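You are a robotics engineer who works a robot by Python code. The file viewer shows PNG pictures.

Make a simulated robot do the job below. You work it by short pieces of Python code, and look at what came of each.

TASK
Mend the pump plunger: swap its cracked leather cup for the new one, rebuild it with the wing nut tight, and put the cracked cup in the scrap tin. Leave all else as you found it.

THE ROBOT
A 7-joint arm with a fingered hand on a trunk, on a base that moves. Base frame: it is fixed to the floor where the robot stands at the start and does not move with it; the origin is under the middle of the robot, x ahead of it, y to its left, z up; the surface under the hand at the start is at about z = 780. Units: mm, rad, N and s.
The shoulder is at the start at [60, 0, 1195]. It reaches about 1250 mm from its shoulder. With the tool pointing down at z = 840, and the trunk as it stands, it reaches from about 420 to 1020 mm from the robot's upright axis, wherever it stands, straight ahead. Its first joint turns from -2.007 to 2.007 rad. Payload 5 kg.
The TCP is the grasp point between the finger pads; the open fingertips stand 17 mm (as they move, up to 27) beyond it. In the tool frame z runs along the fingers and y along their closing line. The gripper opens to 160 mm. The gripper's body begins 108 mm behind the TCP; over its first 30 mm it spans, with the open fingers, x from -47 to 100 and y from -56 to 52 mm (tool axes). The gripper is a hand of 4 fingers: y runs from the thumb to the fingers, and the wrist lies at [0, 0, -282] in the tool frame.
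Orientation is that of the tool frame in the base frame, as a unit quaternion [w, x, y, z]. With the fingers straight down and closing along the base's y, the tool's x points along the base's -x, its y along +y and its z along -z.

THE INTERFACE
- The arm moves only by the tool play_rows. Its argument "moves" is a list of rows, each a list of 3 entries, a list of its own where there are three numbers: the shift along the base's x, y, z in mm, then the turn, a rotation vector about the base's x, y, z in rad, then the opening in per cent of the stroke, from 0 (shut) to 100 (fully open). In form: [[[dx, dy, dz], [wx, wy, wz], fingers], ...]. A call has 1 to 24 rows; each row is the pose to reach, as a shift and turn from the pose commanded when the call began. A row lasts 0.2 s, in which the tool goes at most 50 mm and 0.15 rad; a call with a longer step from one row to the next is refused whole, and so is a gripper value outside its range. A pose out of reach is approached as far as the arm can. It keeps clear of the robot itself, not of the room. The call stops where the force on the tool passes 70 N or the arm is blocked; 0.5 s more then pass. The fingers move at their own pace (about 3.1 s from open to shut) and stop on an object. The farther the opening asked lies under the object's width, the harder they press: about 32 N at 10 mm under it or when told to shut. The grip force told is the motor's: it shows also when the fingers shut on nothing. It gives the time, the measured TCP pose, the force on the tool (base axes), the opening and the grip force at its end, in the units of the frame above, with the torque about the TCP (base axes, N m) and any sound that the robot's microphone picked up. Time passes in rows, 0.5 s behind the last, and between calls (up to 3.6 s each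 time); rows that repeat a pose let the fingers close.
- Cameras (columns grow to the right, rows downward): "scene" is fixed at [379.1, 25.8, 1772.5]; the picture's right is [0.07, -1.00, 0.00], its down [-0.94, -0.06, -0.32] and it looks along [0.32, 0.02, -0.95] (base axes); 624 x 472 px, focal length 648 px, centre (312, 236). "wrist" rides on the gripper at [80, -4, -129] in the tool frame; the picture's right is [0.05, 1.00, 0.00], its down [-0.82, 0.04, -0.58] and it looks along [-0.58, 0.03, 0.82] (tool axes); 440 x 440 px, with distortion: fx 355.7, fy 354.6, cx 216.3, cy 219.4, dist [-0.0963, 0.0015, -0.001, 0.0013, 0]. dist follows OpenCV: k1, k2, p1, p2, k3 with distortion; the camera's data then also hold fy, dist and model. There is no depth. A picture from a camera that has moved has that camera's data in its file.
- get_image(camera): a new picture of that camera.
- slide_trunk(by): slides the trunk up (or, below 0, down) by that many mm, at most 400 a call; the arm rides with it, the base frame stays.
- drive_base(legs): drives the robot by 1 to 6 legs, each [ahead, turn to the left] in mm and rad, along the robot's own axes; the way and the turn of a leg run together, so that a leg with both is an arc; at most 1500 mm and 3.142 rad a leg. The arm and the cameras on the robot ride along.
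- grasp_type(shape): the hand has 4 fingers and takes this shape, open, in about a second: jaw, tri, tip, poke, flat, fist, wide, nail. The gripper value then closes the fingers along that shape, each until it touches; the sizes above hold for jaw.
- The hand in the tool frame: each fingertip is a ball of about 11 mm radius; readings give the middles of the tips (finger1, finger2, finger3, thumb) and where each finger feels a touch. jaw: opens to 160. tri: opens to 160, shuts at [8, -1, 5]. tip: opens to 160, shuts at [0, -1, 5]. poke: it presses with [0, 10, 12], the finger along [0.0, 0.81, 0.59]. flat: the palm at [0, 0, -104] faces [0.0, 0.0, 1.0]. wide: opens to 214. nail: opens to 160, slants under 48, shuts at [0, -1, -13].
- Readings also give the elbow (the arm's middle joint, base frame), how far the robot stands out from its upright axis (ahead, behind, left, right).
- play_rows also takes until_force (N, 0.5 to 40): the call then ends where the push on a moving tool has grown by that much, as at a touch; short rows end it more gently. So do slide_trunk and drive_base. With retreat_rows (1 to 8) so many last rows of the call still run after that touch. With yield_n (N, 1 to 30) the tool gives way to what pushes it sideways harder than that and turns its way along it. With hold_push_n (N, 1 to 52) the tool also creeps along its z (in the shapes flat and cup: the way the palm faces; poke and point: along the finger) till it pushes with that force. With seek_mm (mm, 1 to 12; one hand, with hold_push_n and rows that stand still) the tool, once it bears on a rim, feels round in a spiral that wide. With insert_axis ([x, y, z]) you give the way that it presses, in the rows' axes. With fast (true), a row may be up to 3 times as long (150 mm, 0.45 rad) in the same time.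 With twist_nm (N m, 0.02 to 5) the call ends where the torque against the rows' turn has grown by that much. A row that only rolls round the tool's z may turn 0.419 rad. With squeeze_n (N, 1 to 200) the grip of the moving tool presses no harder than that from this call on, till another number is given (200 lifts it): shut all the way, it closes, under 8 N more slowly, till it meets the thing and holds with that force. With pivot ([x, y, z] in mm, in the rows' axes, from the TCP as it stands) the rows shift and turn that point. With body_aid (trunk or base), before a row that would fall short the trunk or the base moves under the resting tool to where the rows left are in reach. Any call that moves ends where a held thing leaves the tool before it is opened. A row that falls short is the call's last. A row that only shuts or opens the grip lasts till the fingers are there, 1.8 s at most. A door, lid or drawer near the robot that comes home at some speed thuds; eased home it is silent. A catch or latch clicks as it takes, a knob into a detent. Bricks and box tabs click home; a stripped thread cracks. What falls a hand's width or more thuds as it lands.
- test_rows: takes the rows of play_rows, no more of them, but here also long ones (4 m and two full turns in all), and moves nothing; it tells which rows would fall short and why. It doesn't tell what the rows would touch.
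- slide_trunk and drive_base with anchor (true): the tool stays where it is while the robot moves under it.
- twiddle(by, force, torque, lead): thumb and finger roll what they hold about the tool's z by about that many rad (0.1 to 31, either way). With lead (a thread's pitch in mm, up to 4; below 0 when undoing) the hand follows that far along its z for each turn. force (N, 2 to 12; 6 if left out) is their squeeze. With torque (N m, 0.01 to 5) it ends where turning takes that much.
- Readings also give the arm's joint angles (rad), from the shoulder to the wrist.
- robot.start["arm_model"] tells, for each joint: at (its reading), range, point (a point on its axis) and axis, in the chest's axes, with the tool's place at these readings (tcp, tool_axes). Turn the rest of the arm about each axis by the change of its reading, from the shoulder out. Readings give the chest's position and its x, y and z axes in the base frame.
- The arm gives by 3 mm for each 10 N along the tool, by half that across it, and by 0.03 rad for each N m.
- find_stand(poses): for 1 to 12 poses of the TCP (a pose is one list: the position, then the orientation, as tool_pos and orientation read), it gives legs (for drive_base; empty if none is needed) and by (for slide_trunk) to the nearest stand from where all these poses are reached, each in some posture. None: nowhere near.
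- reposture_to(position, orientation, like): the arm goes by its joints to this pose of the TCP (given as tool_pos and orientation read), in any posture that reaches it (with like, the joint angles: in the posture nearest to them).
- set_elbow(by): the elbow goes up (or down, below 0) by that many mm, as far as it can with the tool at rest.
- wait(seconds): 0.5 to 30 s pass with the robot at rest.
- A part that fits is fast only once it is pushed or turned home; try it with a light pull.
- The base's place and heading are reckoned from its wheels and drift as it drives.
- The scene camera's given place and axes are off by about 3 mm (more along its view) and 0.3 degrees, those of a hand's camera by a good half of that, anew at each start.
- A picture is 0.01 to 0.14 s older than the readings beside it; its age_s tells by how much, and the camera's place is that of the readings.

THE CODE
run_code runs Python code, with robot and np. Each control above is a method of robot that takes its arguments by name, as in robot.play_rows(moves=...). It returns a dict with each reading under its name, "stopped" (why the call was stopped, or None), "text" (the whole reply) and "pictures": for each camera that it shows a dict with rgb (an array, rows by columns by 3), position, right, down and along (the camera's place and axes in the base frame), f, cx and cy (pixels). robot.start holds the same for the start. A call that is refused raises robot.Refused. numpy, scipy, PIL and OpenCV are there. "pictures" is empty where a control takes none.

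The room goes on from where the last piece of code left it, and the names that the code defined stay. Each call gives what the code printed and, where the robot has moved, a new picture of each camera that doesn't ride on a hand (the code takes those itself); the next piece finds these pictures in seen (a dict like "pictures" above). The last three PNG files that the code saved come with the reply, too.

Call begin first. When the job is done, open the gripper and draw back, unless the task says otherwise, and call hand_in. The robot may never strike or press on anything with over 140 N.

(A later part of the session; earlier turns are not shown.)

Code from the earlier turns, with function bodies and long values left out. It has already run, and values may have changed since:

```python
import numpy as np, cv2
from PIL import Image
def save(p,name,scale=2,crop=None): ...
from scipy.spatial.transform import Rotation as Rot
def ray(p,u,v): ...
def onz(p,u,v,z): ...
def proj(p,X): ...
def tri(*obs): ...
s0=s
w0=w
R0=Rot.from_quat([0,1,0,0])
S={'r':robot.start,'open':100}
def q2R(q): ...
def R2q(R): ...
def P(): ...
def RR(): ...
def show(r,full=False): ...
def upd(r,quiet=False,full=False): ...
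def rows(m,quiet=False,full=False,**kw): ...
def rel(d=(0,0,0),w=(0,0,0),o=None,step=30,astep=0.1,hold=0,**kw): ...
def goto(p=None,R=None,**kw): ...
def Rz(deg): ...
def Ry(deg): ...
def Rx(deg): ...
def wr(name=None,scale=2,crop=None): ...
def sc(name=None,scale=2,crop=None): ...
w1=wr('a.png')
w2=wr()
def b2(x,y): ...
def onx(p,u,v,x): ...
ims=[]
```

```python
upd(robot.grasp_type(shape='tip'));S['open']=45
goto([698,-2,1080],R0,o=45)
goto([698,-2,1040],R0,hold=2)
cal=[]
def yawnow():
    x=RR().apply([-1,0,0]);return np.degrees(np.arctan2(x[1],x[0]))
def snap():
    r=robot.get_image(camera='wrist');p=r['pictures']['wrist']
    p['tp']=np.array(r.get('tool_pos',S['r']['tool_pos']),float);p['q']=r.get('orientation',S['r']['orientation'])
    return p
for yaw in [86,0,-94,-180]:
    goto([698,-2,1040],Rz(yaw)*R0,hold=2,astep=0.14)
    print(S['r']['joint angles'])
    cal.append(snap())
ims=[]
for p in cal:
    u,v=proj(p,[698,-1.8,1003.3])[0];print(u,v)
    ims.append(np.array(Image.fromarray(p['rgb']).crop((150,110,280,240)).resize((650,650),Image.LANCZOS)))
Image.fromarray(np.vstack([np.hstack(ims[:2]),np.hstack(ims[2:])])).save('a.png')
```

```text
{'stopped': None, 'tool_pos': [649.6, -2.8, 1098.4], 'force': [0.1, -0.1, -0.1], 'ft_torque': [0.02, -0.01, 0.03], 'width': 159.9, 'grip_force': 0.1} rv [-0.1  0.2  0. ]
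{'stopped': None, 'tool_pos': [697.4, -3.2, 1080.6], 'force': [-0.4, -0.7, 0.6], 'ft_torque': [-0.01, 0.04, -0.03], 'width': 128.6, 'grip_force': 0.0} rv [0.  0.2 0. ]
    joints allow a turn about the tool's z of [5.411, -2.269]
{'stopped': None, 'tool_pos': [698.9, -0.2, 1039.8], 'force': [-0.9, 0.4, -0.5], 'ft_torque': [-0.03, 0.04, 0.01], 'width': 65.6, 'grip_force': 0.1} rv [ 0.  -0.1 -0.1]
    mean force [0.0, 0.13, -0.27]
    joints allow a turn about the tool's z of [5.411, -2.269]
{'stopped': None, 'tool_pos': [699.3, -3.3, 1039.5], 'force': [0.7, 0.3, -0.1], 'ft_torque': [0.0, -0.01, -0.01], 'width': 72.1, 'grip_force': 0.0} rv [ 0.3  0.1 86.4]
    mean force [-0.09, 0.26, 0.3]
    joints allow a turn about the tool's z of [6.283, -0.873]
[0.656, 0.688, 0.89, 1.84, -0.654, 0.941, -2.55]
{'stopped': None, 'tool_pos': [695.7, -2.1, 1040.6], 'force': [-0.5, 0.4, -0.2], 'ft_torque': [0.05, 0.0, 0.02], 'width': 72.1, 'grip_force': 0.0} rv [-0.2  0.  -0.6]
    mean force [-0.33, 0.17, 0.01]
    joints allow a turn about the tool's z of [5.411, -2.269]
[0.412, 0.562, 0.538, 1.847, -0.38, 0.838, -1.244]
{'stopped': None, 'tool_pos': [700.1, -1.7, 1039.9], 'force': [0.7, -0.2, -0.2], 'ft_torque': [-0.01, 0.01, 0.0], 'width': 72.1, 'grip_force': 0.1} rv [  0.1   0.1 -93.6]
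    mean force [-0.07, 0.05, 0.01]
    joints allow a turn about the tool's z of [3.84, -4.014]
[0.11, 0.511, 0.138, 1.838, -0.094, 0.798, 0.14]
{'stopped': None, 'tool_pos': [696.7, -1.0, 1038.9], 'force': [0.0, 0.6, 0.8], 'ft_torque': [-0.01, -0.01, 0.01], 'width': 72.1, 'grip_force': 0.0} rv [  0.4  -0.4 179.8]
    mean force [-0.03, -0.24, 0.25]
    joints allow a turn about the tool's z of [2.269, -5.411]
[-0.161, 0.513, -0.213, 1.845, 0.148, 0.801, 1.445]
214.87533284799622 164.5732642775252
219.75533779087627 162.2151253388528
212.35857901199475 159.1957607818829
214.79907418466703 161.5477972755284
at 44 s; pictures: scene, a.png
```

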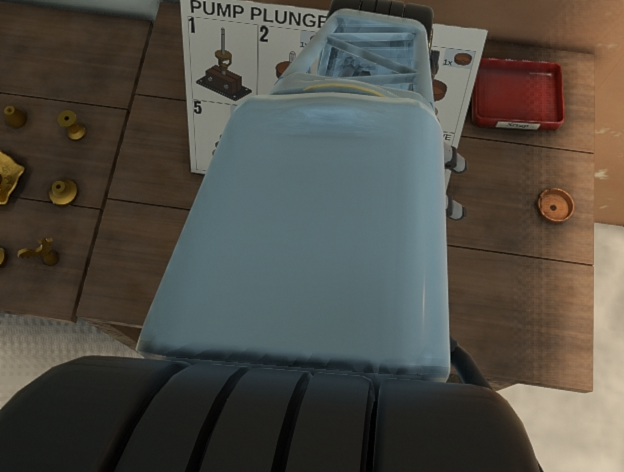

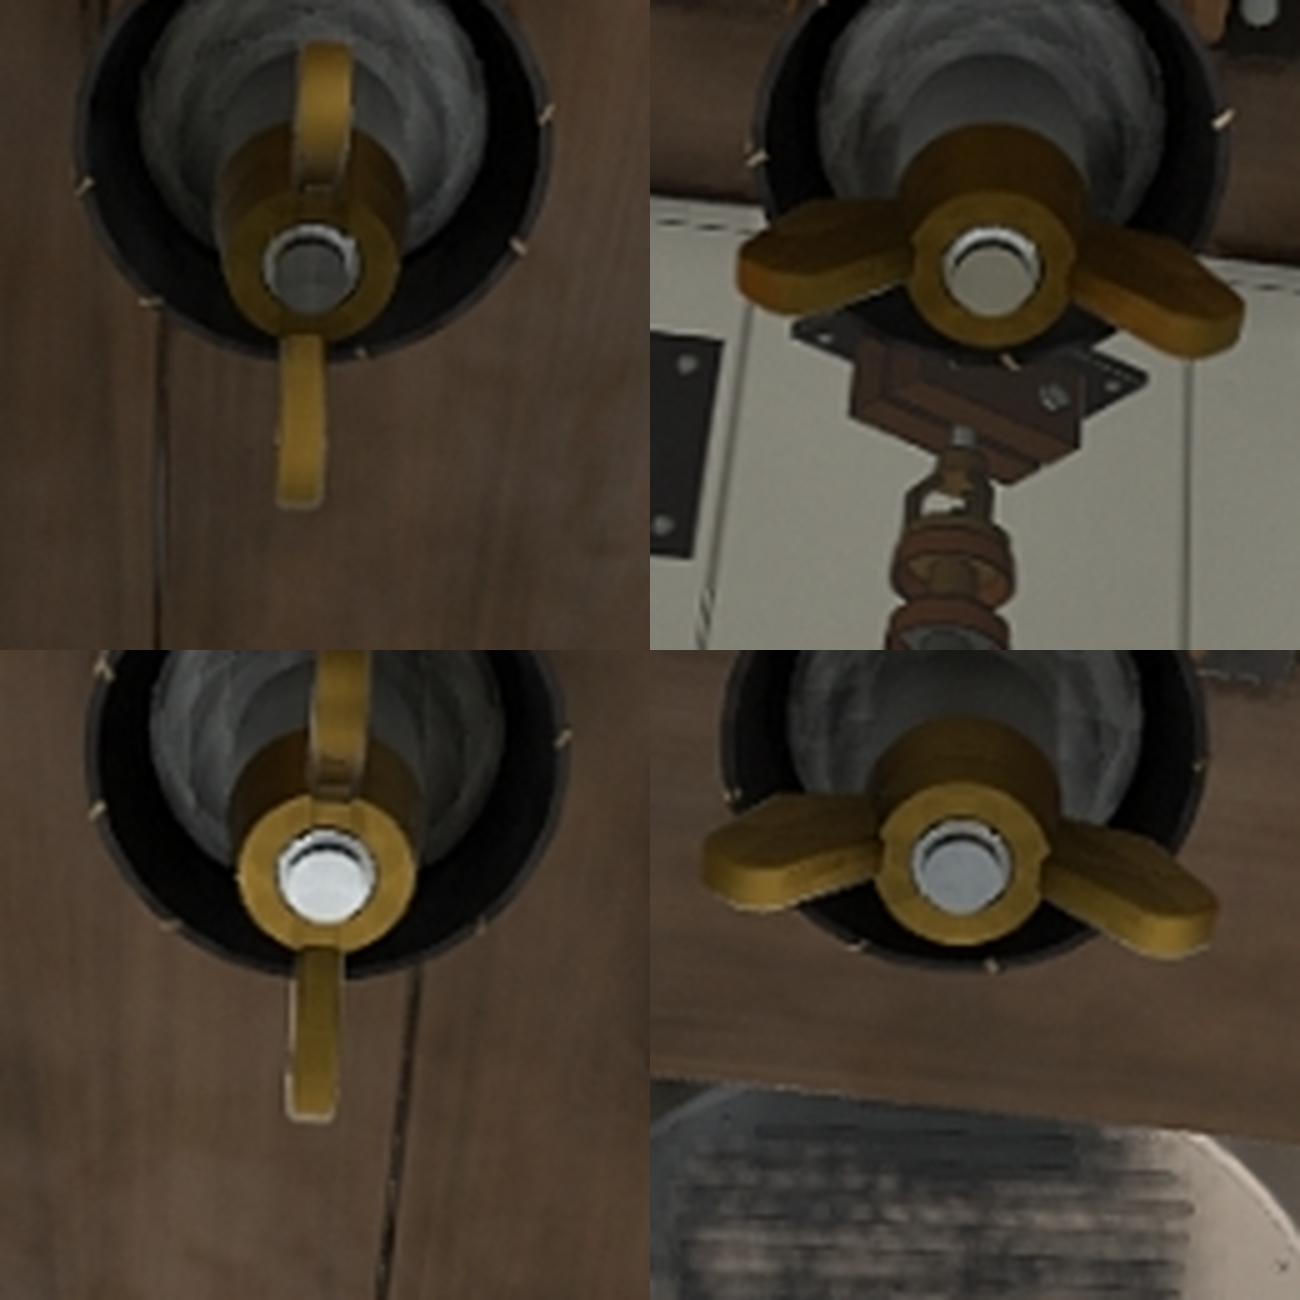

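```python
C={'p':P(),'R':RR(),'log':[]}
def rows(m,quiet=False,full=False,**kw):
    m=[[list(map(float,a)),list(map(float,b)),float(c)] for a,b,c in m]
    r=robot.play_rows(moves=m,**kw)
    S['open']=m[-1][2]
    upd(r,quiet,full)
    odd=r['stopped'] or any(k in kw for k in ('hold_push_n','yield_n','seek_mm','pivot')) or any('out of reach' in k for k in r)
    if odd:
        C['p']=P();C['R']=RR();C['log']=[];C['lost']=True
    else:
        C['p']=C['p']+np.array(m[-1][0]);C['R']=Rot.from_rotvec(m[-1][1])*C['R']
        C['log'].append(np.r_[P()-C['p'],(RR()*C['R'].inv()).as_rotvec()])
    return r
def resync(last=None):
    L=np.array(C['log'][-last:] if last else C['log']);m=L.mean(0)
    print('resync n',len(L),np.round(m[:3],2),np.round(np.degrees(m[3:]),2),'sd',np.round(L.std(0)[:3],2),np.round(np.degrees(L.std(0)[3:]),2))
    C['p']=C['p']+m[:3];C['R']=Rot.from_rotvec(m[3:])*C['R'];C['log']=[l-m for l in L]
def goto(p=None,R=None,**kw):
    d=np.zeros(3) if p is None else np.array(p,float)-C['p']
    w=np.zeros(3) if R is None else (R*C['R'].inv()).as_rotvec()
    return rel(d,w,**kw)
def show(r,full=False):
    if full: print(r['text']);return
    e=(q2R(r['orientation'])*R0.inv()).as_euler('zyx',degrees=True)
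    print(r['stopped'] or '',r['tool_pos'],'yaw,p,r',np.round(e,1),'F',r.get('mean force',r['force']),'T',r['ft_torque'],'w',r['width'],'g',r['grip_force'])
    for k in r:
        if k not in robot.start and k!='mean force' and not k.startswith('joints allow'): print('     ',k,r[k])
for yaw in [-150,-120,-94,-60,-30,0,30,60,86,60,30,0]:
    goto(None,Rz(yaw)*R0,hold=2,astep=0.14)
resync()
goto([700,-1.3,1040],R0,hold=2)
cal=[]
for yaw in [86,41,-4,-49,-94,-139,-184,-229]:
    goto(None,Rz(yaw)*R0,hold=2,astep=0.14)
    cal.append(snap())
ims=[]
for p in cal:
    u,v=proj(p,[700,-1.3,1003.3])[0];print(round(u,1),round(v,1))
    ims.append(np.array(Image.fromarray(p['rgb']).crop((195,140,235,180)).resize((320,320),Image.BICUBIC)))
Image.fromarray(np.vstack([np.hstack(ims[:4]),np.hstack(ims[4:])])).save('a.png')
```

```text
[697.1, -1.1, 1039.3] yaw,p,r [-149.8   -0.2   -0.3] F [0.29, 0.2, -0.26] T [0.02, 0.0, -0.02] w 72.1 g 0.0
 [696.9, -1.3, 1038.7] yaw,p,r [-119.8   -0.4   -0.4] F [0.56, -0.27, 0.13] T [0.0, -0.01, 0.04] w 72.1 g 0.1
 [697.7, -1.9, 1039.2] yaw,p,r [-93.6  -0.3  -0. ] F [-0.22, 0.07, 0.46] T [0.0, 0.01, -0.01] w 72.1 g 0.0
 [697.3, -2.4, 1039.1] yaw,p,r [-59.7  -0.5   0.1] F [-0.08, 0.02, -0.07] T [0.01, -0.01, 0.03] w 72.1 g 0.0
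 [698.3, -2.0, 1039.0] yaw,p,r [-29.8  -0.4   0.1] F [-0.06, 0.38, 0.03] T [0.0, -0.01, 0.01] w 72.1 g 0.0
 [697.2, -2.0, 1040.9] yaw,p,r [ 0.3 -0.2  0.3] F [-0.02, 0.18, -0.03] T [0.0, -0.01, -0.01] w 72.1 g 0.1
 [697.5, -2.1, 1041.0] yaw,p,r [30.1 -0.1  0.3] F [0.09, 0.04, 0.24] T [-0.01, -0.02, 0.0] w 72.1 g 0.0
 [697.7, -2.1, 1040.8] yaw,p,r [60.3  0.2  0. ] F [0.2, -0.19, 0.03] T [-0.02, -0.02, -0.02] w 72.1 g 0.1
 [697.3, -2.3, 1040.7] yaw,p,r [86.4  0.2  0.2] F [0.11, -0.06, -0.26] T [0.02, 0.0, 0.0] w 72.1 g 0.1
 [697.6, -2.3, 1041.1] yaw,p,r [60.3  0.   0.3] F [-0.06, -0.23, 0.18] T [-0.01, 0.02, 0.03] w 72.1 g 0.1
 [697.5, -1.9, 1040.8] yaw,p,r [30.1  0.   0.6] F [-0.33, 0.06, -0.19] T [0.02, -0.01, 0.0] w 72.1 g 0.0
 [697.6, -1.9, 1041.0] yaw,p,r [ 0.  -0.1  0.6] F [0.29, 0.3, 0.14] T [0.02, -0.01, 0.0] w 72.1 g 0.0
resync n 12 [ 0.77 -0.94  1.23] [ 0.14 -0.15  0.22] sd [0.34 0.37 0.92] [0.29 0.21 0.11]
 [700.5, -2.4, 1038.9] yaw,p,r [0.  0.  0.1] F [-0.15, 0.45, 0.31] T [0.02, -0.06, 0.01] w 72.1 g 0.1
 [700.0, -2.4, 1039.6] yaw,p,r [86.1  0.  -0.3] F [-0.02, 0.01, 0.41] T [0.03, 0.01, 0.01] w 72.1 g 0.0
 [700.3, -2.0, 1040.0] yaw,p,r [41.   0.4 -0. ] F [-0.01, -0.01, 0.02] T [0.02, -0.01, -0.02] w 72.1 g 0.0
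 [699.6, -0.4, 1038.6] yaw,p,r [-4.   0.2  0.4] F [0.09, 0.04, -0.15] T [0.02, -0.01, -0.03] w 72.1 g 0.1
 [700.3, -1.5, 1039.5] yaw,p,r [-49.3   0.1   0.2] F [-0.62, -0.44, -0.05] T [0.02, 0.0, -0.02] w 72.5 g 0.0
 [699.9, -1.2, 1040.2] yaw,p,r [-94.1   0.1   0.2] F [-0.18, -0.45, 0.52] T [0.0, 0.02, 0.0] w 72.5 g 0.1
 [699.4, -0.9, 1040.6] yaw,p,r [-139.    0.   -0.] F [0.08, -0.13, 0.12] T [0.04, -0.02, 0.0] w 72.5 g 0.1
 [700.5, -2.1, 1039.5] yaw,p,r [ 1.755e+02  1.000e-01 -1.000e-01] F [0.05, -0.42, 0.02] T [0.04, 0.05, -0.02] w 72.5 g 0.1
 [700.4, -1.6, 1039.8] yaw,p,r [ 1.312e+02  1.000e-01 -2.000e-01] F [-0.12, 0.27, 0.16] T [-0.01, -0.01, 0.0] w 72.5 g 0.0
217.2 164.2
218.2 162.4
217.4 161.5
213.7 157.8
216.8 162.8
214.9 159.1
212.5 159.1
215.3 163.8
at 76 s; pictures: scene, a.png
```

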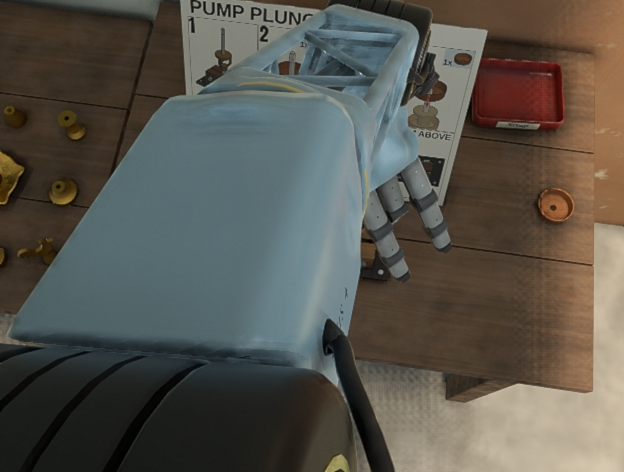

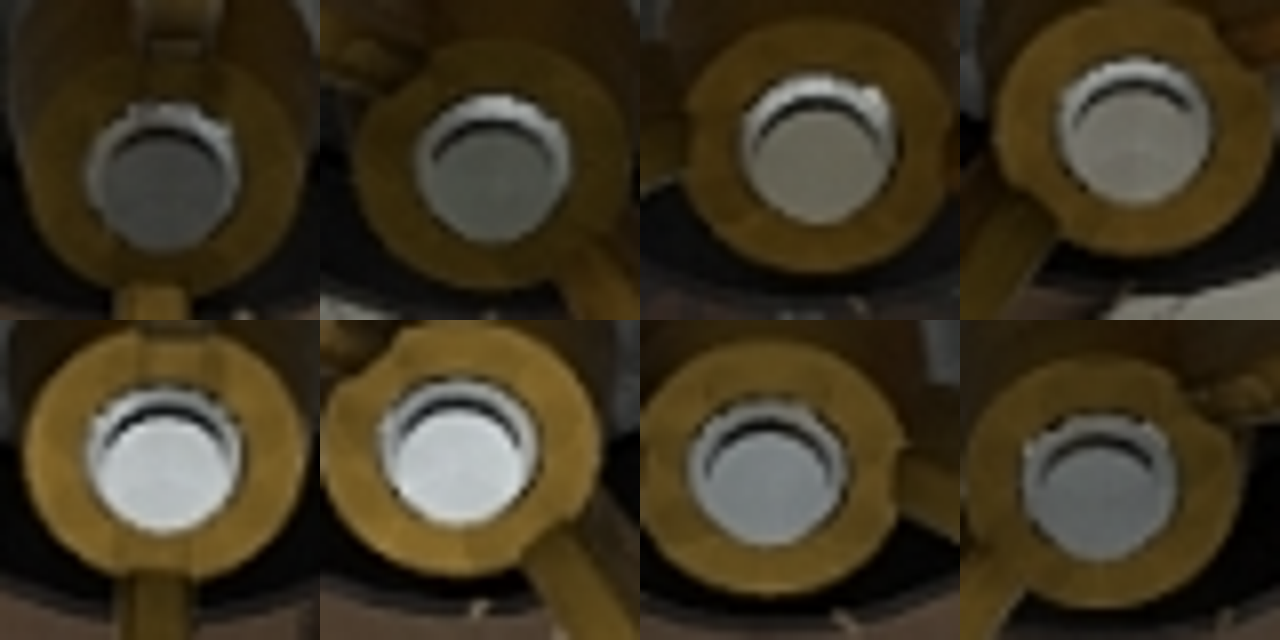

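```python
resync()
ROD=np.array([699.9,0.2])+ (C['p'][:2]-np.array([700,-1.3]))
print(ROD,C['p'])
goto([*ROD,1040],Rz(-94)*R0,hold=2,astep=0.14,o=26)
goto([*ROD,1015],step=8,hold=2)
p=snap();save(p,'a.png',4,(110,90,330,310))
goto([*ROD,1001],step=4,hold=2)
p=snap();save(p,'b.png',4,(110,90,330,310))
print(S['r']['fingertips'])
```

```text
resync n 21 [ 0.04 -0.13 -0.16] [ 0.01  0.04 -0.03] sd [0.36 0.53 0.82] [0.26 0.18 0.16]
[6.99942857e+02 6.66666667e-02] [ 700.04285714   -1.43333333 1039.84285714]
 [698.8, 0.7, 1038.9] yaw,p,r [-93.8  -0.1   0.1] F [0.13, 0.21, 0.17] T [-0.04, 0.0, -0.02] w 41.1 g 0.0
 [699.8, -0.3, 1015.2] yaw,p,r [-93.9  -0.1   0.1] F [0.23, 0.01, -0.33] T [-0.02, -0.01, 0.02] w 41.1 g 0.1
 [699.4, 0.9, 1001.6] yaw,p,r [-93.9  -0.1   0.1] F [-0.1, -0.49, -0.04] T [0.02, 0.0, 0.01] w 41.1 g 0.0
[[30.8, 123.0, -12.7], [0.8, 31.3, 6.2], [-30.0, 123.7, -14.5], [-0.8, -33.1, 4.1]]
at 83 s; pictures: scene, a.png, b.png
```

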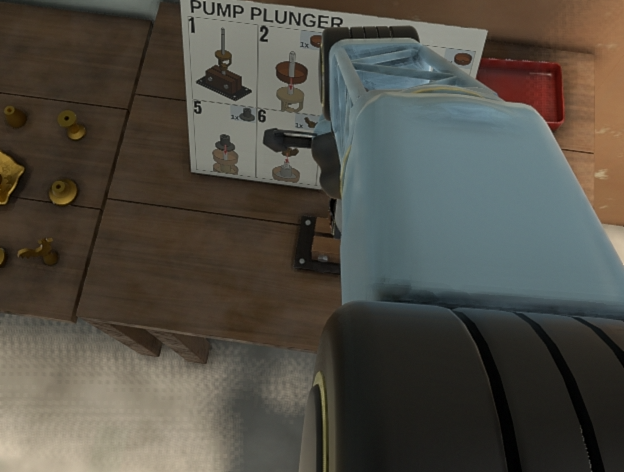

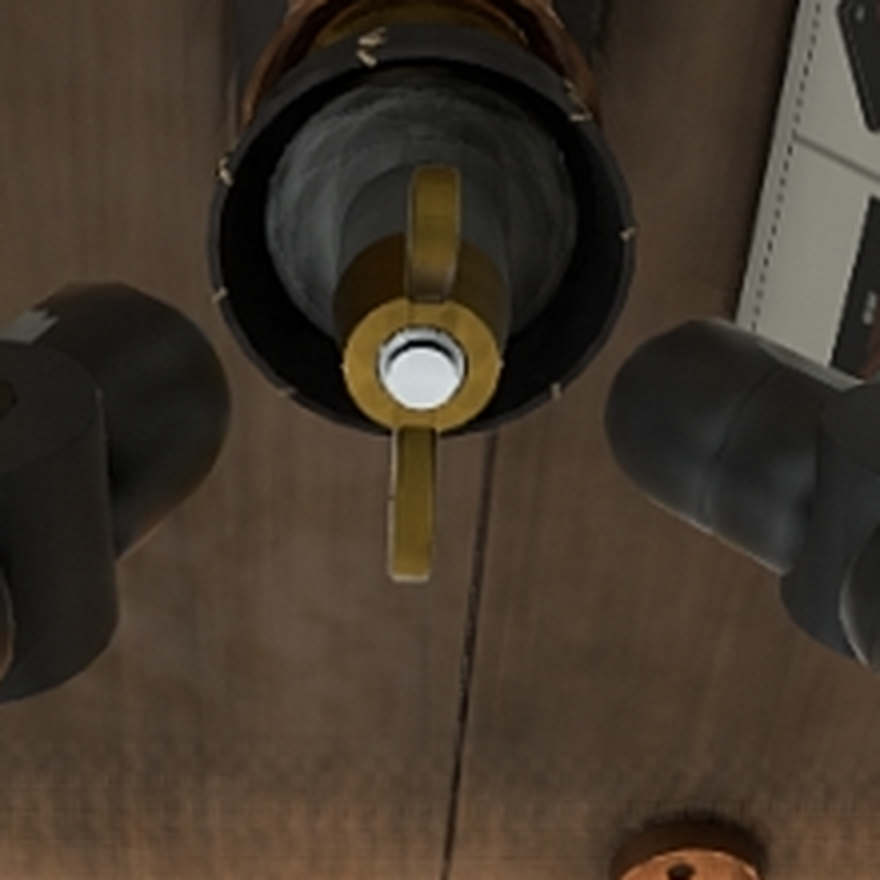

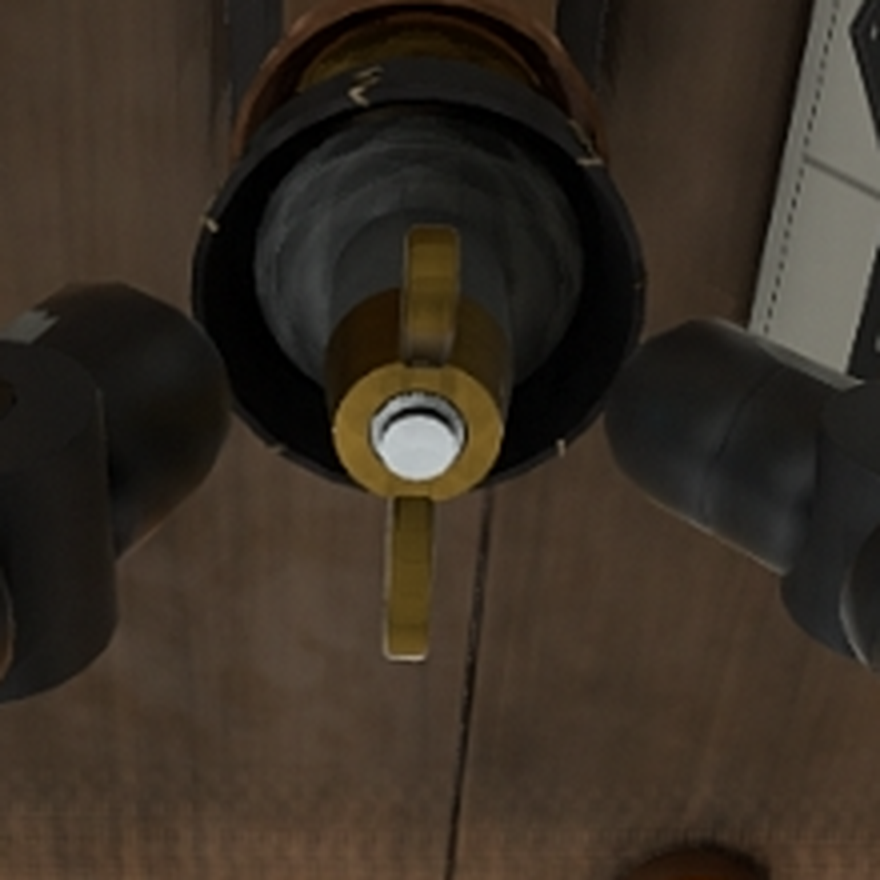

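```python
ref_nut=p
def grip(o,n=2,**kw): return rows([[[0,0,0],[0,0,0],o]]*n,**kw)
grip(15);grip(0,3,squeeze_n=25)
print(S['r']['fingertips'])
ims=[snap()]
for i in range(5):
    rel(w=[0,0,np.radians(6)],astep=0.04,hold=2)
    ims.append(snap())
    if abs(S['r']['ft_torque'][2])>1.2: break
def mosaic(ims,name='a.png',crop=(140,130,290,280),k=3,nc=3):
    a=[np.array(Image.fromarray(p['rgb']).crop(crop).resize((int((crop[2]-crop[0])*k),int((crop[3]-crop[1])*k)),Image.LANCZOS)) for p in ims]
    while len(a)%nc: a.append(a[0]*0)
    Image.fromarray(np.vstack([np.hstack(a[i:i+nc]) for i in range(0,len(a),nc)])).save(name)
mosaic(ims)
print(S['r']['fingertips'])
```

```text
[699.6, 0.9, 1001.7] yaw,p,r [-93.9  -0.1   0.1] F [0.07, -0.15, 0.12] T [-0.01, 0.01, 0.02] w 23.0 g 0.0
 [699.5, 1.2, 1001.3] yaw,p,r [-93.9  -0.2   0.2] F [-0.21, 0.38, 0.08] T [0.0, -0.09, -0.03] w 13.9 g 24.9
      touch [None, [-0.9, 9.6, 7.2], None, [-0.6, -9.7, 4.8]]
[[30.3, 107.1, -1.2], [0.1, 16.9, 6.2], [-29.4, 106.9, -1.4], [0.3, -18.4, 3.9]]
 [699.3, 0.7, 1001.2] yaw,p,r [-88.1  -0.2   0. ] F [-0.19, 2.14, 0.02] T [0.0, -0.04, -0.06] w 13.9 g 25.1
      touch [None, [-1.8, 10.1, 7.2], None, [0.3, -9.2, 5.4]]
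 [699.2, 0.8, 1001.2] yaw,p,r [-82.1   0.   -0. ] F [0.33, 2.2, 0.27] T [0.02, -0.05, -0.06] w 14.0 g 25.4
      touch [None, [0.2, 10.2, 6.7], None, [1.5, -9.0, 5.4]]
 [699.2, 1.0, 1001.3] yaw,p,r [-76.4  -0.1   0.2] F [-0.4, 0.36, 0.76] T [0.01, -0.03, -0.08] w 14.0 g 24.7
      touch [None, [-0.4, 10.3, 7.3], None, [1.1, -8.7, 4.8]]
 [699.0, 0.8, 1001.4] yaw,p,r [-70.2  -0.1   0.2] F [0.23, 1.69, 0.17] T [0.02, -0.06, -0.09] w 14.0 g 25.1
      touch [None, [-0.5, 9.5, 6.6], None, [0.9, -9.3, 5.4]]
 [699.0, 0.8, 1001.4] yaw,p,r [-64.3   0.    0.2] F [-0.2, 0.39, 0.71] T [0.0, -0.04, -0.04] w 14.0 g 25.4
      touch [None, [0.0, 10.0, 6.4], None, [0.9, -9.1, 4.8]]
[[30.5, 94.8, 4.5], [0.1, 16.9, 6.2], [-30.1, 95.6, 5.2], [0.3, -18.4, 3.9]]
at 91 s; pictures: scene, a.png
```

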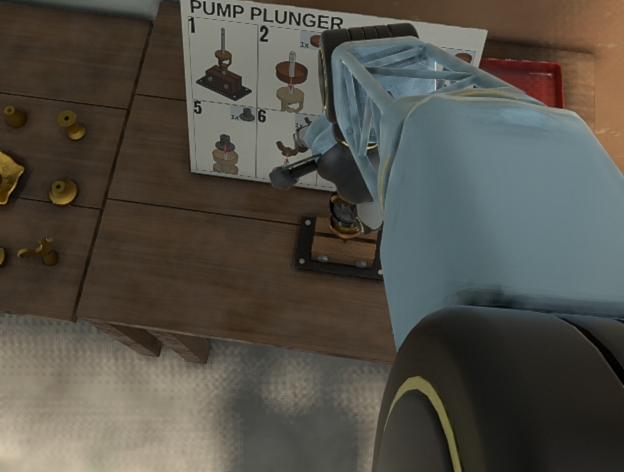

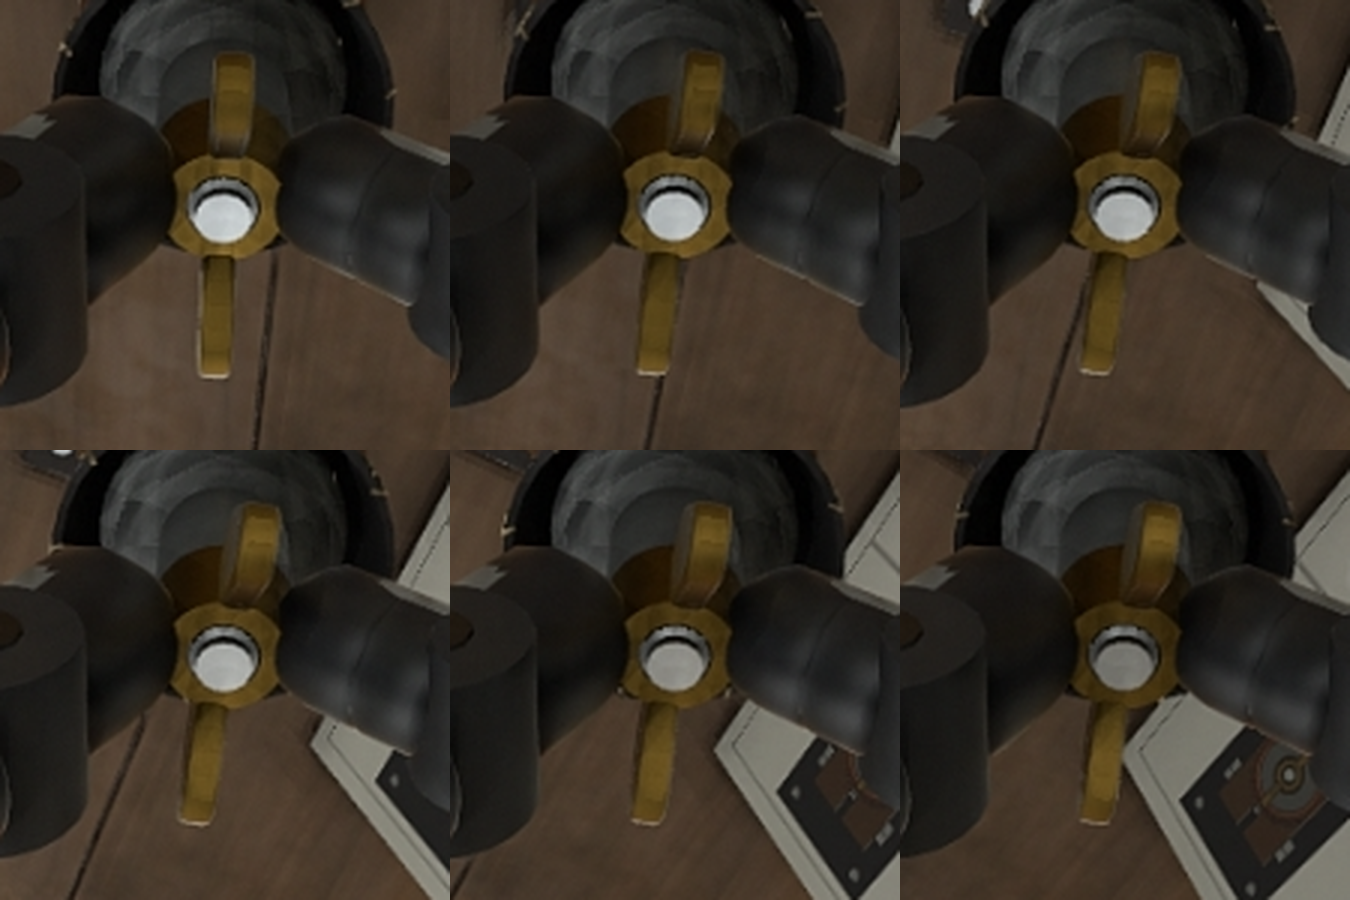

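```python
ims=[]
for i in range(5):
    rel(w=[0,0,np.radians(30)],astep=0.12,hold=3)
    ims.append(snap())
grip(26)
ims.append(snap())
mosaic(ims)
print(S['r']['joint angles'])
```

```text
[699.5, 0.2, 1001.2] yaw,p,r [-34.3  -0.2   0.4] F [-0.87, -0.25, 0.69] T [0.02, 0.01, -0.04] w 14.0 g 25.1
      touch [None, [0.0, 9.3, 7.3], None, [1.6, -9.7, 5.1]]
 [699.4, -0.1, 1001.3] yaw,p,r [-4.2  0.1  0.1] F [-0.68, -0.48, 1.34] T [0.04, -0.01, -0.03] w 14.0 g 25.2
      touch [None, [0.1, 8.9, 6.5], None, [1.2, -9.0, 4.2]]
 [699.8, -1.0, 1001.6] yaw,p,r [25.8  0.3  0.3] F [-0.28, 0.23, 3.34] T [0.05, 0.03, -0.03] w 14.0 g 24.6
      touch [None, [-0.4, 8.7, 6.4], None, [0.7, -10.0, 5.5]]
 [700.0, -1.2, 1001.8] yaw,p,r [56.2  0.3 -0. ] F [0.02, -0.62, 2.96] T [0.05, 0.03, -0.06] w 14.0 g 24.9
      touch [None, [0.3, 8.7, 6.7], None, [1.1, -8.7, 5.2]]
 [700.3, -1.2, 1001.9] yaw,p,r [85.9  0.2 -0.3] F [-0.21, -2.82, 3.53] T [-0.04, 0.06, -0.03] w 14.0 g 24.9
      touch [None, [0.6, 10.4, 7.0], None, [0.4, -8.6, 5.4]]
 [699.7, -0.4, 1005.3] yaw,p,r [85.9  0.1 -0.2] F [-0.22, -0.12, -1.2] T [-0.01, -0.02, 0.01] w 41.3 g 0.0
[0.646, 0.749, 0.887, 1.854, -0.738, 0.909, -2.471]
at 102 s; pictures: scene, a.png
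```

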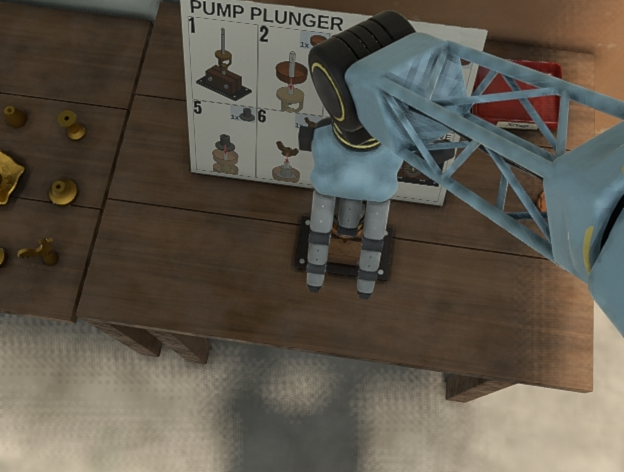

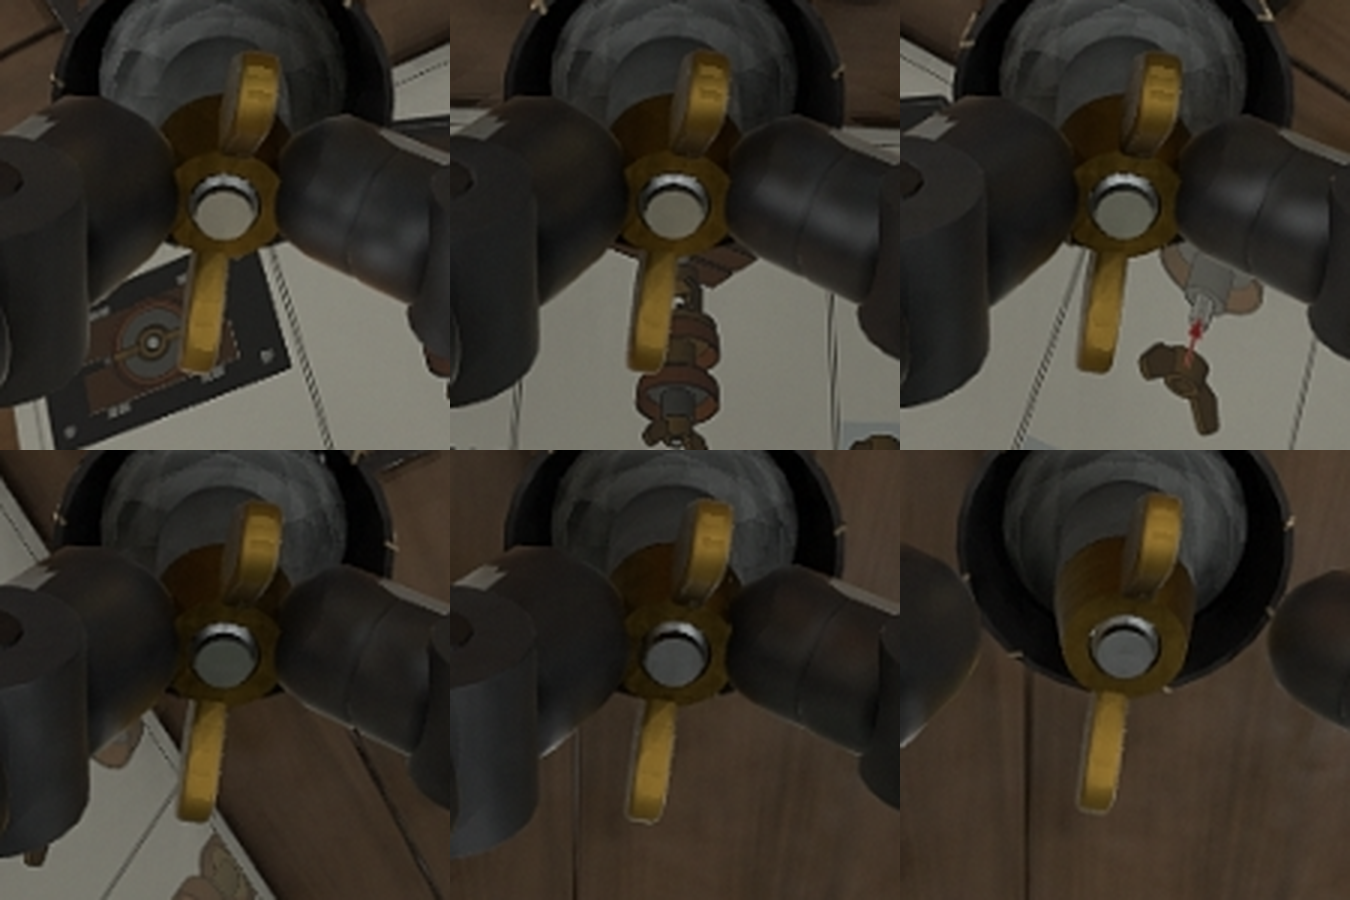

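```python
print(S['r']['text'])
upd(robot.wait(seconds=1))
p=snap()
grip(42)
p2=snap()
print(S['r']['text'])
mosaic([ref_nut,ims[-1],p,p2],k=4,nc=2)
```

```text
clock: 102.3
tool_pos: [699.7, -0.4, 1005.3]
orientation: [-0.002, -0.681, 0.732, -0.001]
force: [0.5, -0.2, -0.4]
mean force: [-0.22, -0.12, -1.2]
ft_torque: [-0.01, -0.02, 0.01]
width: 41.3
grip_force: 0.0
shape: tip
fingertips: [[30.0, 123.8, -15.2], [-0.4, 30.6, 5.3], [-30.1, 123.5, -15.2], [-0.5, -33.2, 4.7]]
joint angles: [0.646, 0.749, 0.887, 1.854, -0.738, 0.909, -2.471]
elbow: [367.1, -192.6, 1542.8]
joints allow a turn about the tool's z of: [6.283, -0.873]
trunk travel left (down, up): [-550.0, 440.0]
robot x, y, heading: [-0.1, 0.6, 0.001]
stands out: [785.0, 310.0, 350.0, 350.0]
chest position: [-0.2, 0.9, 1197.7]
chest axes: [[1.0, 0.0, -0.0001], [0.0, 1.0, 0.0], [0.0001, 0.0, 1.0]]
 [699.7, -0.4, 1005.4] yaw,p,r [85.9  0.1 -0.4] F [-0.16, 0.11, 0.03] T [0.02, 0.0, -0.02] w 41.3 g 0.1
 [699.7, -0.4, 1005.4] yaw,p,r [85.9  0.1 -0.4] F [-0.1, -0.05, 0.19] T [0.0, 0.05, 0.01] w 66.2 g 0.1
clock: 104.5
tool_pos: [699.7, -0.4, 1005.4]
orientation: [-0.003, -0.681, 0.732, -0.002]
force: [-0.3, -0.4, -0.2]
mean force: [-0.1, -0.05, 0.19]
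ft_torque: [0.0, 0.05, 0.01]
width: 66.2
grip_force: 0.1
shape: tip
fingertips: [[30.5, 124.8, -14.6], [0.1, 44.5, 5.7], [-30.5, 125.0, -15.1], [-0.5, -45.7, 3.9]]
joint angles: [0.646, 0.749, 0.887, 1.854, -0.738, 0.909, -2.471]
elbow: [367.1, -192.6, 1542.8]
joints allow a turn about the tool's z of: [6.283, -0.873]
trunk travel left (down, up): [-550.0, 440.0]
robot x, y, heading: [-0.1, 0.6, 0.001]
stands out: [792.0, 310.0, 350.0, 350.0]
chest position: [-0.2, 0.9, 1197.7]
chest axes: [[1.0, 0.0, -0.0001], [0.0, 1.0, 0.0], [0.0001, 0.0, 1.0]]
at 105 s; pictures: scene, a.png
```

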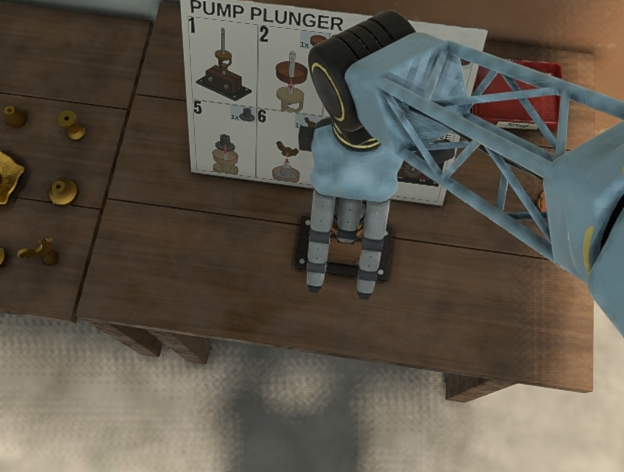

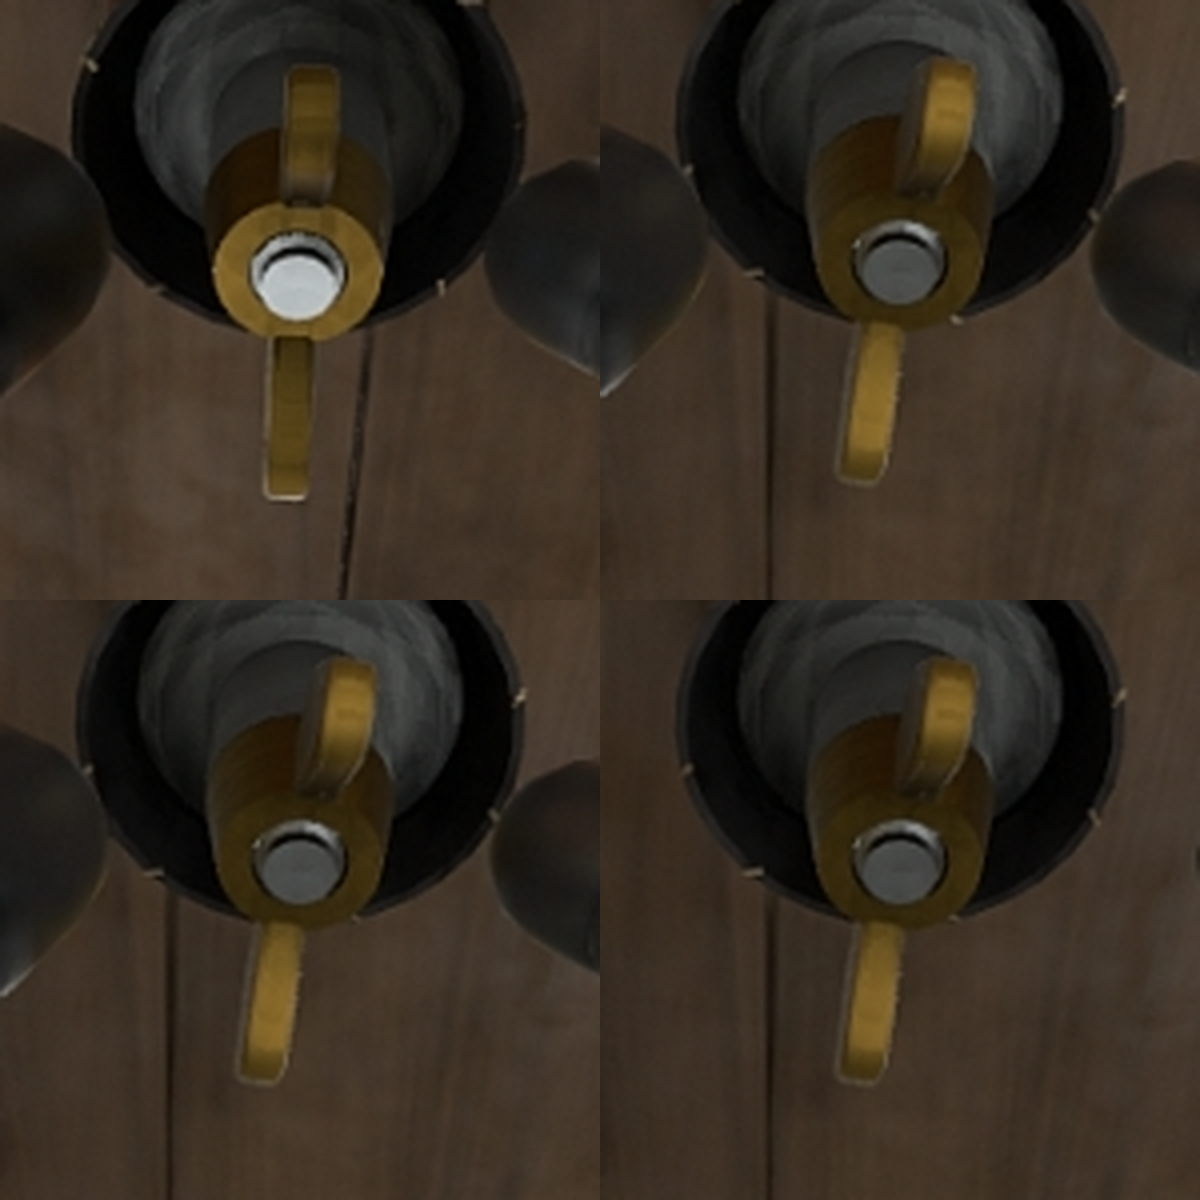

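```python
C['p'][2]+=4.0;C['log']=[]
def release(o):
    z0=P()[2];f0=S['r'].get('mean force',S['r']['force'])[2]
    grip(o,3,quiet=True)
    dz=P()[2]-(z0-0.3*f0)
    print('   release dz',round(dz,1))
    if dz>2.2: C['p'][2]+=4.0;C['log']=[]
def Fm(): return np.array(S['r'].get('mean force',S['r']['force']))
def undo_stroke(y0,z,rise,ang=180):
    goto([*ROD,z],Rz(y0)*R0,o=42,astep=0.3,hold=1,quiet=True) if False else None
    # turn back about the tool's z only
    d=y0-yawC
    rel(w=[0,0,np.radians(d)],o=42,astep=0.14,quiet=True)
    goto([*ROD,z],hold=1,quiet=True)
    grip(16,1,quiet=True);pre=snap()
    grip(0,3,squeeze_n=20)
    rel([0,0,rise],[0,0,np.radians(ang)],astep=0.14,hold=3)
    f0=Fm()[2]
    post=snap()
    rel([0,0,2.0],hold=4)
    f1=Fm()[2]
    free=(f1-f0)>-2.0
    if not free:
        rel([0,0,-2.0],hold=2,quiet=True)
        release(42)
    return free,pre,post
yawC=86
ims=[];zg=1002.2
for k in range(2):
    free,a,b=undo_stroke(-103,zg,1.0);yawC=77;zg+=1.0
    ims+=[a,b]
    if free: print('FREE');break
ims.append(snap())
mosaic(ims)
print(C['p'],P())
```

```text
[701.4, 0.1, 998.5] yaw,p,r [-102.9   -0.3    0.2] F [0.5, 0.08, 0.05] T [0.01, -0.03, 0.04] w 16.4 g 19.9
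      touch [None, [0.0, 11.4, 7.5], None, [-0.4, -10.0, 4.6]]
 [700.2, -0.2, 998.2] yaw,p,r [61.5  0.2  0. ] F [0.3, -0.5, -0.3] T [0.06, 0.05, -0.05] w 16.4 g 20.3
      touch [None, [-1.1, 10.8, 6.7], None, [0.1, -9.8, 5.5]]
 [700.4, -0.2, 998.5] yaw,p,r [76.9  0.4 -0. ] F [-0.05, 0.0, -0.02] T [0.02, 0.01, -0.05] w 16.4 g 20.0
      touch [None, [-1.4, 10.3, 6.6], None, [0.8, -10.3, 5.1]]
 [700.4, -0.5, 999.0] yaw,p,r [76.8  0.3  0. ] F [2.18, 0.09, -2.93] T [0.02, -0.01, -0.01] w 16.4 g 19.9
      touch [None, [-0.8, 9.9, 6.9], None, [1.0, -9.7, 5.1]]
   release dz -0.6
 [700.7, -1.3, 999.5] yaw,p,r [-1.029e+02 -1.000e-01  1.000e-01] F [0.45, 0.04, 0.02] T [-0.03, -0.01, 0.03] w 16.6 g 20.0
      touch [None, [-0.8, 10.2, 6.9], None, [1.2, -9.7, 5.5]]
 [700.9, -1.0, 1000.3] yaw,p,r [61.5  0.3 -0. ] F [-0.4, 0.4, 0.3] T [0.02, 0.01, -0.07] w 16.5 g 19.9
      touch [None, [0.2, 9.8, 6.5], None, [0.4, -10.5, 4.7]]
 [700.8, -1.0, 1000.3] yaw,p,r [77.1  0.3 -0.1] F [0.78, 0.16, 0.21] T [0.03, 0.03, -0.04] w 16.5 g 20.4
      touch [None, [0.6, 10.3, 7.1], None, [-0.3, -10.3, 5.7]]
 [699.9, 0.7, 1000.8] yaw,p,r [76.9  0.4 -0. ] F [1.07, 0.37, -4.7] T [0.02, 0.05, -0.02] w 16.2 g 19.7
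      touch [None, [-0.7, 10.1, 7.2], None, [0.3, -10.0, 4.9]]
   release dz 0.9
[6.99942857e+02 6.66666667e-02 1.00420000e+03] [6.9990e+02 9.0000e-01 1.0013e+03]
at 142 s; pictures: scene, a.png
```

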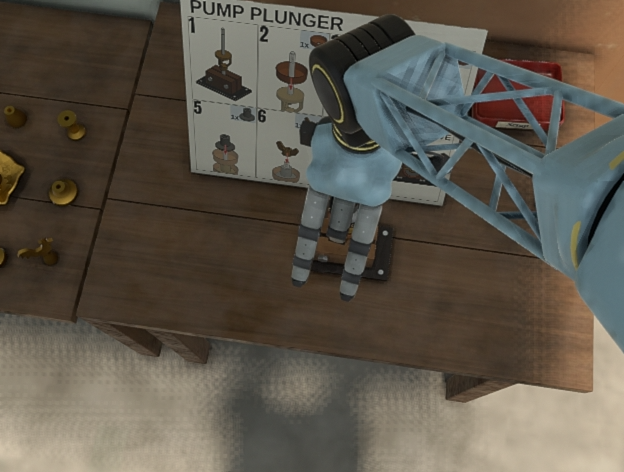

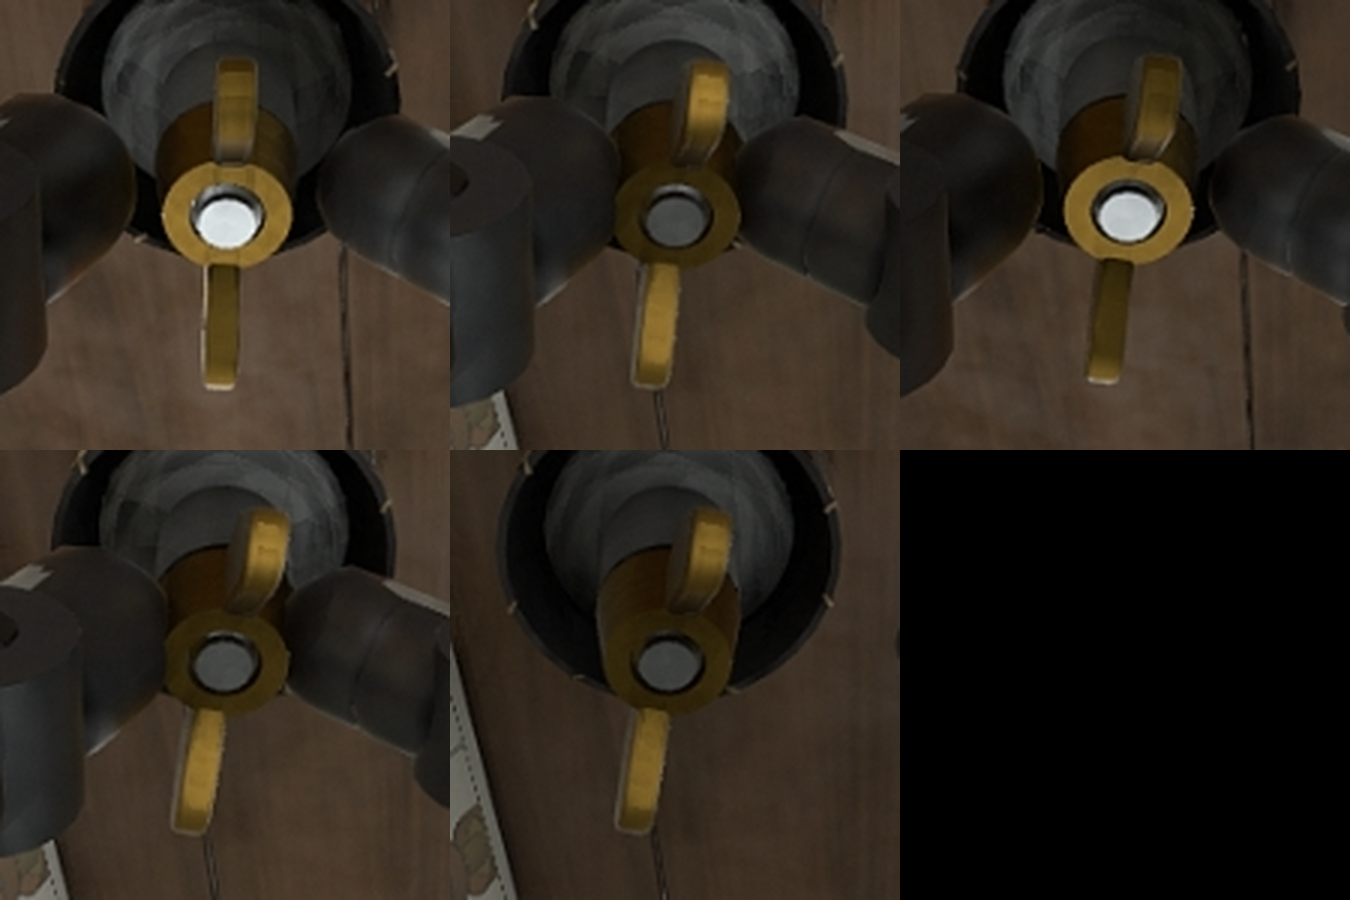

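```python
C['p'][2]-=4.0;C['log']=[]
def release(o): grip(o,3,quiet=True)
def undo_stroke(y0,z,rise,ang=180):
    global yawC
    rel(w=[0,0,np.radians(y0-yawC)],o=42,astep=0.14,quiet=True)
    goto([*ROD,z],hold=1,quiet=True)
    grip(16,1,quiet=True);pre=snap()
    grip(0,3,squeeze_n=20,quiet=True)
    rel([0,0,rise],[0,0,np.radians(ang)],astep=0.14,hold=3,quiet=True);show(S['r'])
    yawC=y0+ang
    f0=Fm()[2]
    post=snap()
    rel([0,0,2.5],hold=4,quiet=True)
    f1=Fm()[2];print('   pull',round(f1-f0,1))
    free=(f1-f0)>-2.0
    if not free:
        rel([0,0,-2.5],hold=2,quiet=True)
        release(42)
    return free,pre,post
ims=[];zg=1005.0;turns=1.45
for k in range(3):
    free,a,b=undo_stroke(-114,zg,1.0,185);zg+=1.0;turns+=.5
    ims+=[a,b]
    if free: print('FREE');break
mosaic(ims)
print(C['p'],P(),turns)
```

```text
[699.8, -0.5, 1004.9] yaw,p,r [71.2  0.3  0.2] F [0.76, 0.12, 0.72] T [0.05, 0.01, -0.03] w 15.1 g 20.5
      touch [None, [0.5, 8.7, 6.8], None, [1.3, -9.0, 4.6]]
   pull -5.4
 [700.0, 0.9, 1007.8] yaw,p,r [71.   0.  -0.2] F [-0.99, -0.67, -0.21] T [-0.01, 0.08, -0.04] w 15.1 g 19.5
      touch [None, [0.0, 9.3, 7.5], None, [-0.2, -8.8, 4.6]]
   pull -3.7
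 [698.8, 0.7, 1008.1] yaw,p,r [70.9  0.5  0.1] F [2.16, 0.7, -0.03] T [-0.02, -0.02, -0.06] w 12.7 g 19.8
      touch [None, [0.0, 8.8, 7.1], None, [0.3, -8.7, 4.6]]
   pull -6.1
[6.99942857e+02 6.66666667e-02 1.00800000e+03] [ 6.9970e+02 -6.0000e-01  1.0084e+03] 2.95
at 200 s; pictures: scene, a.png
```

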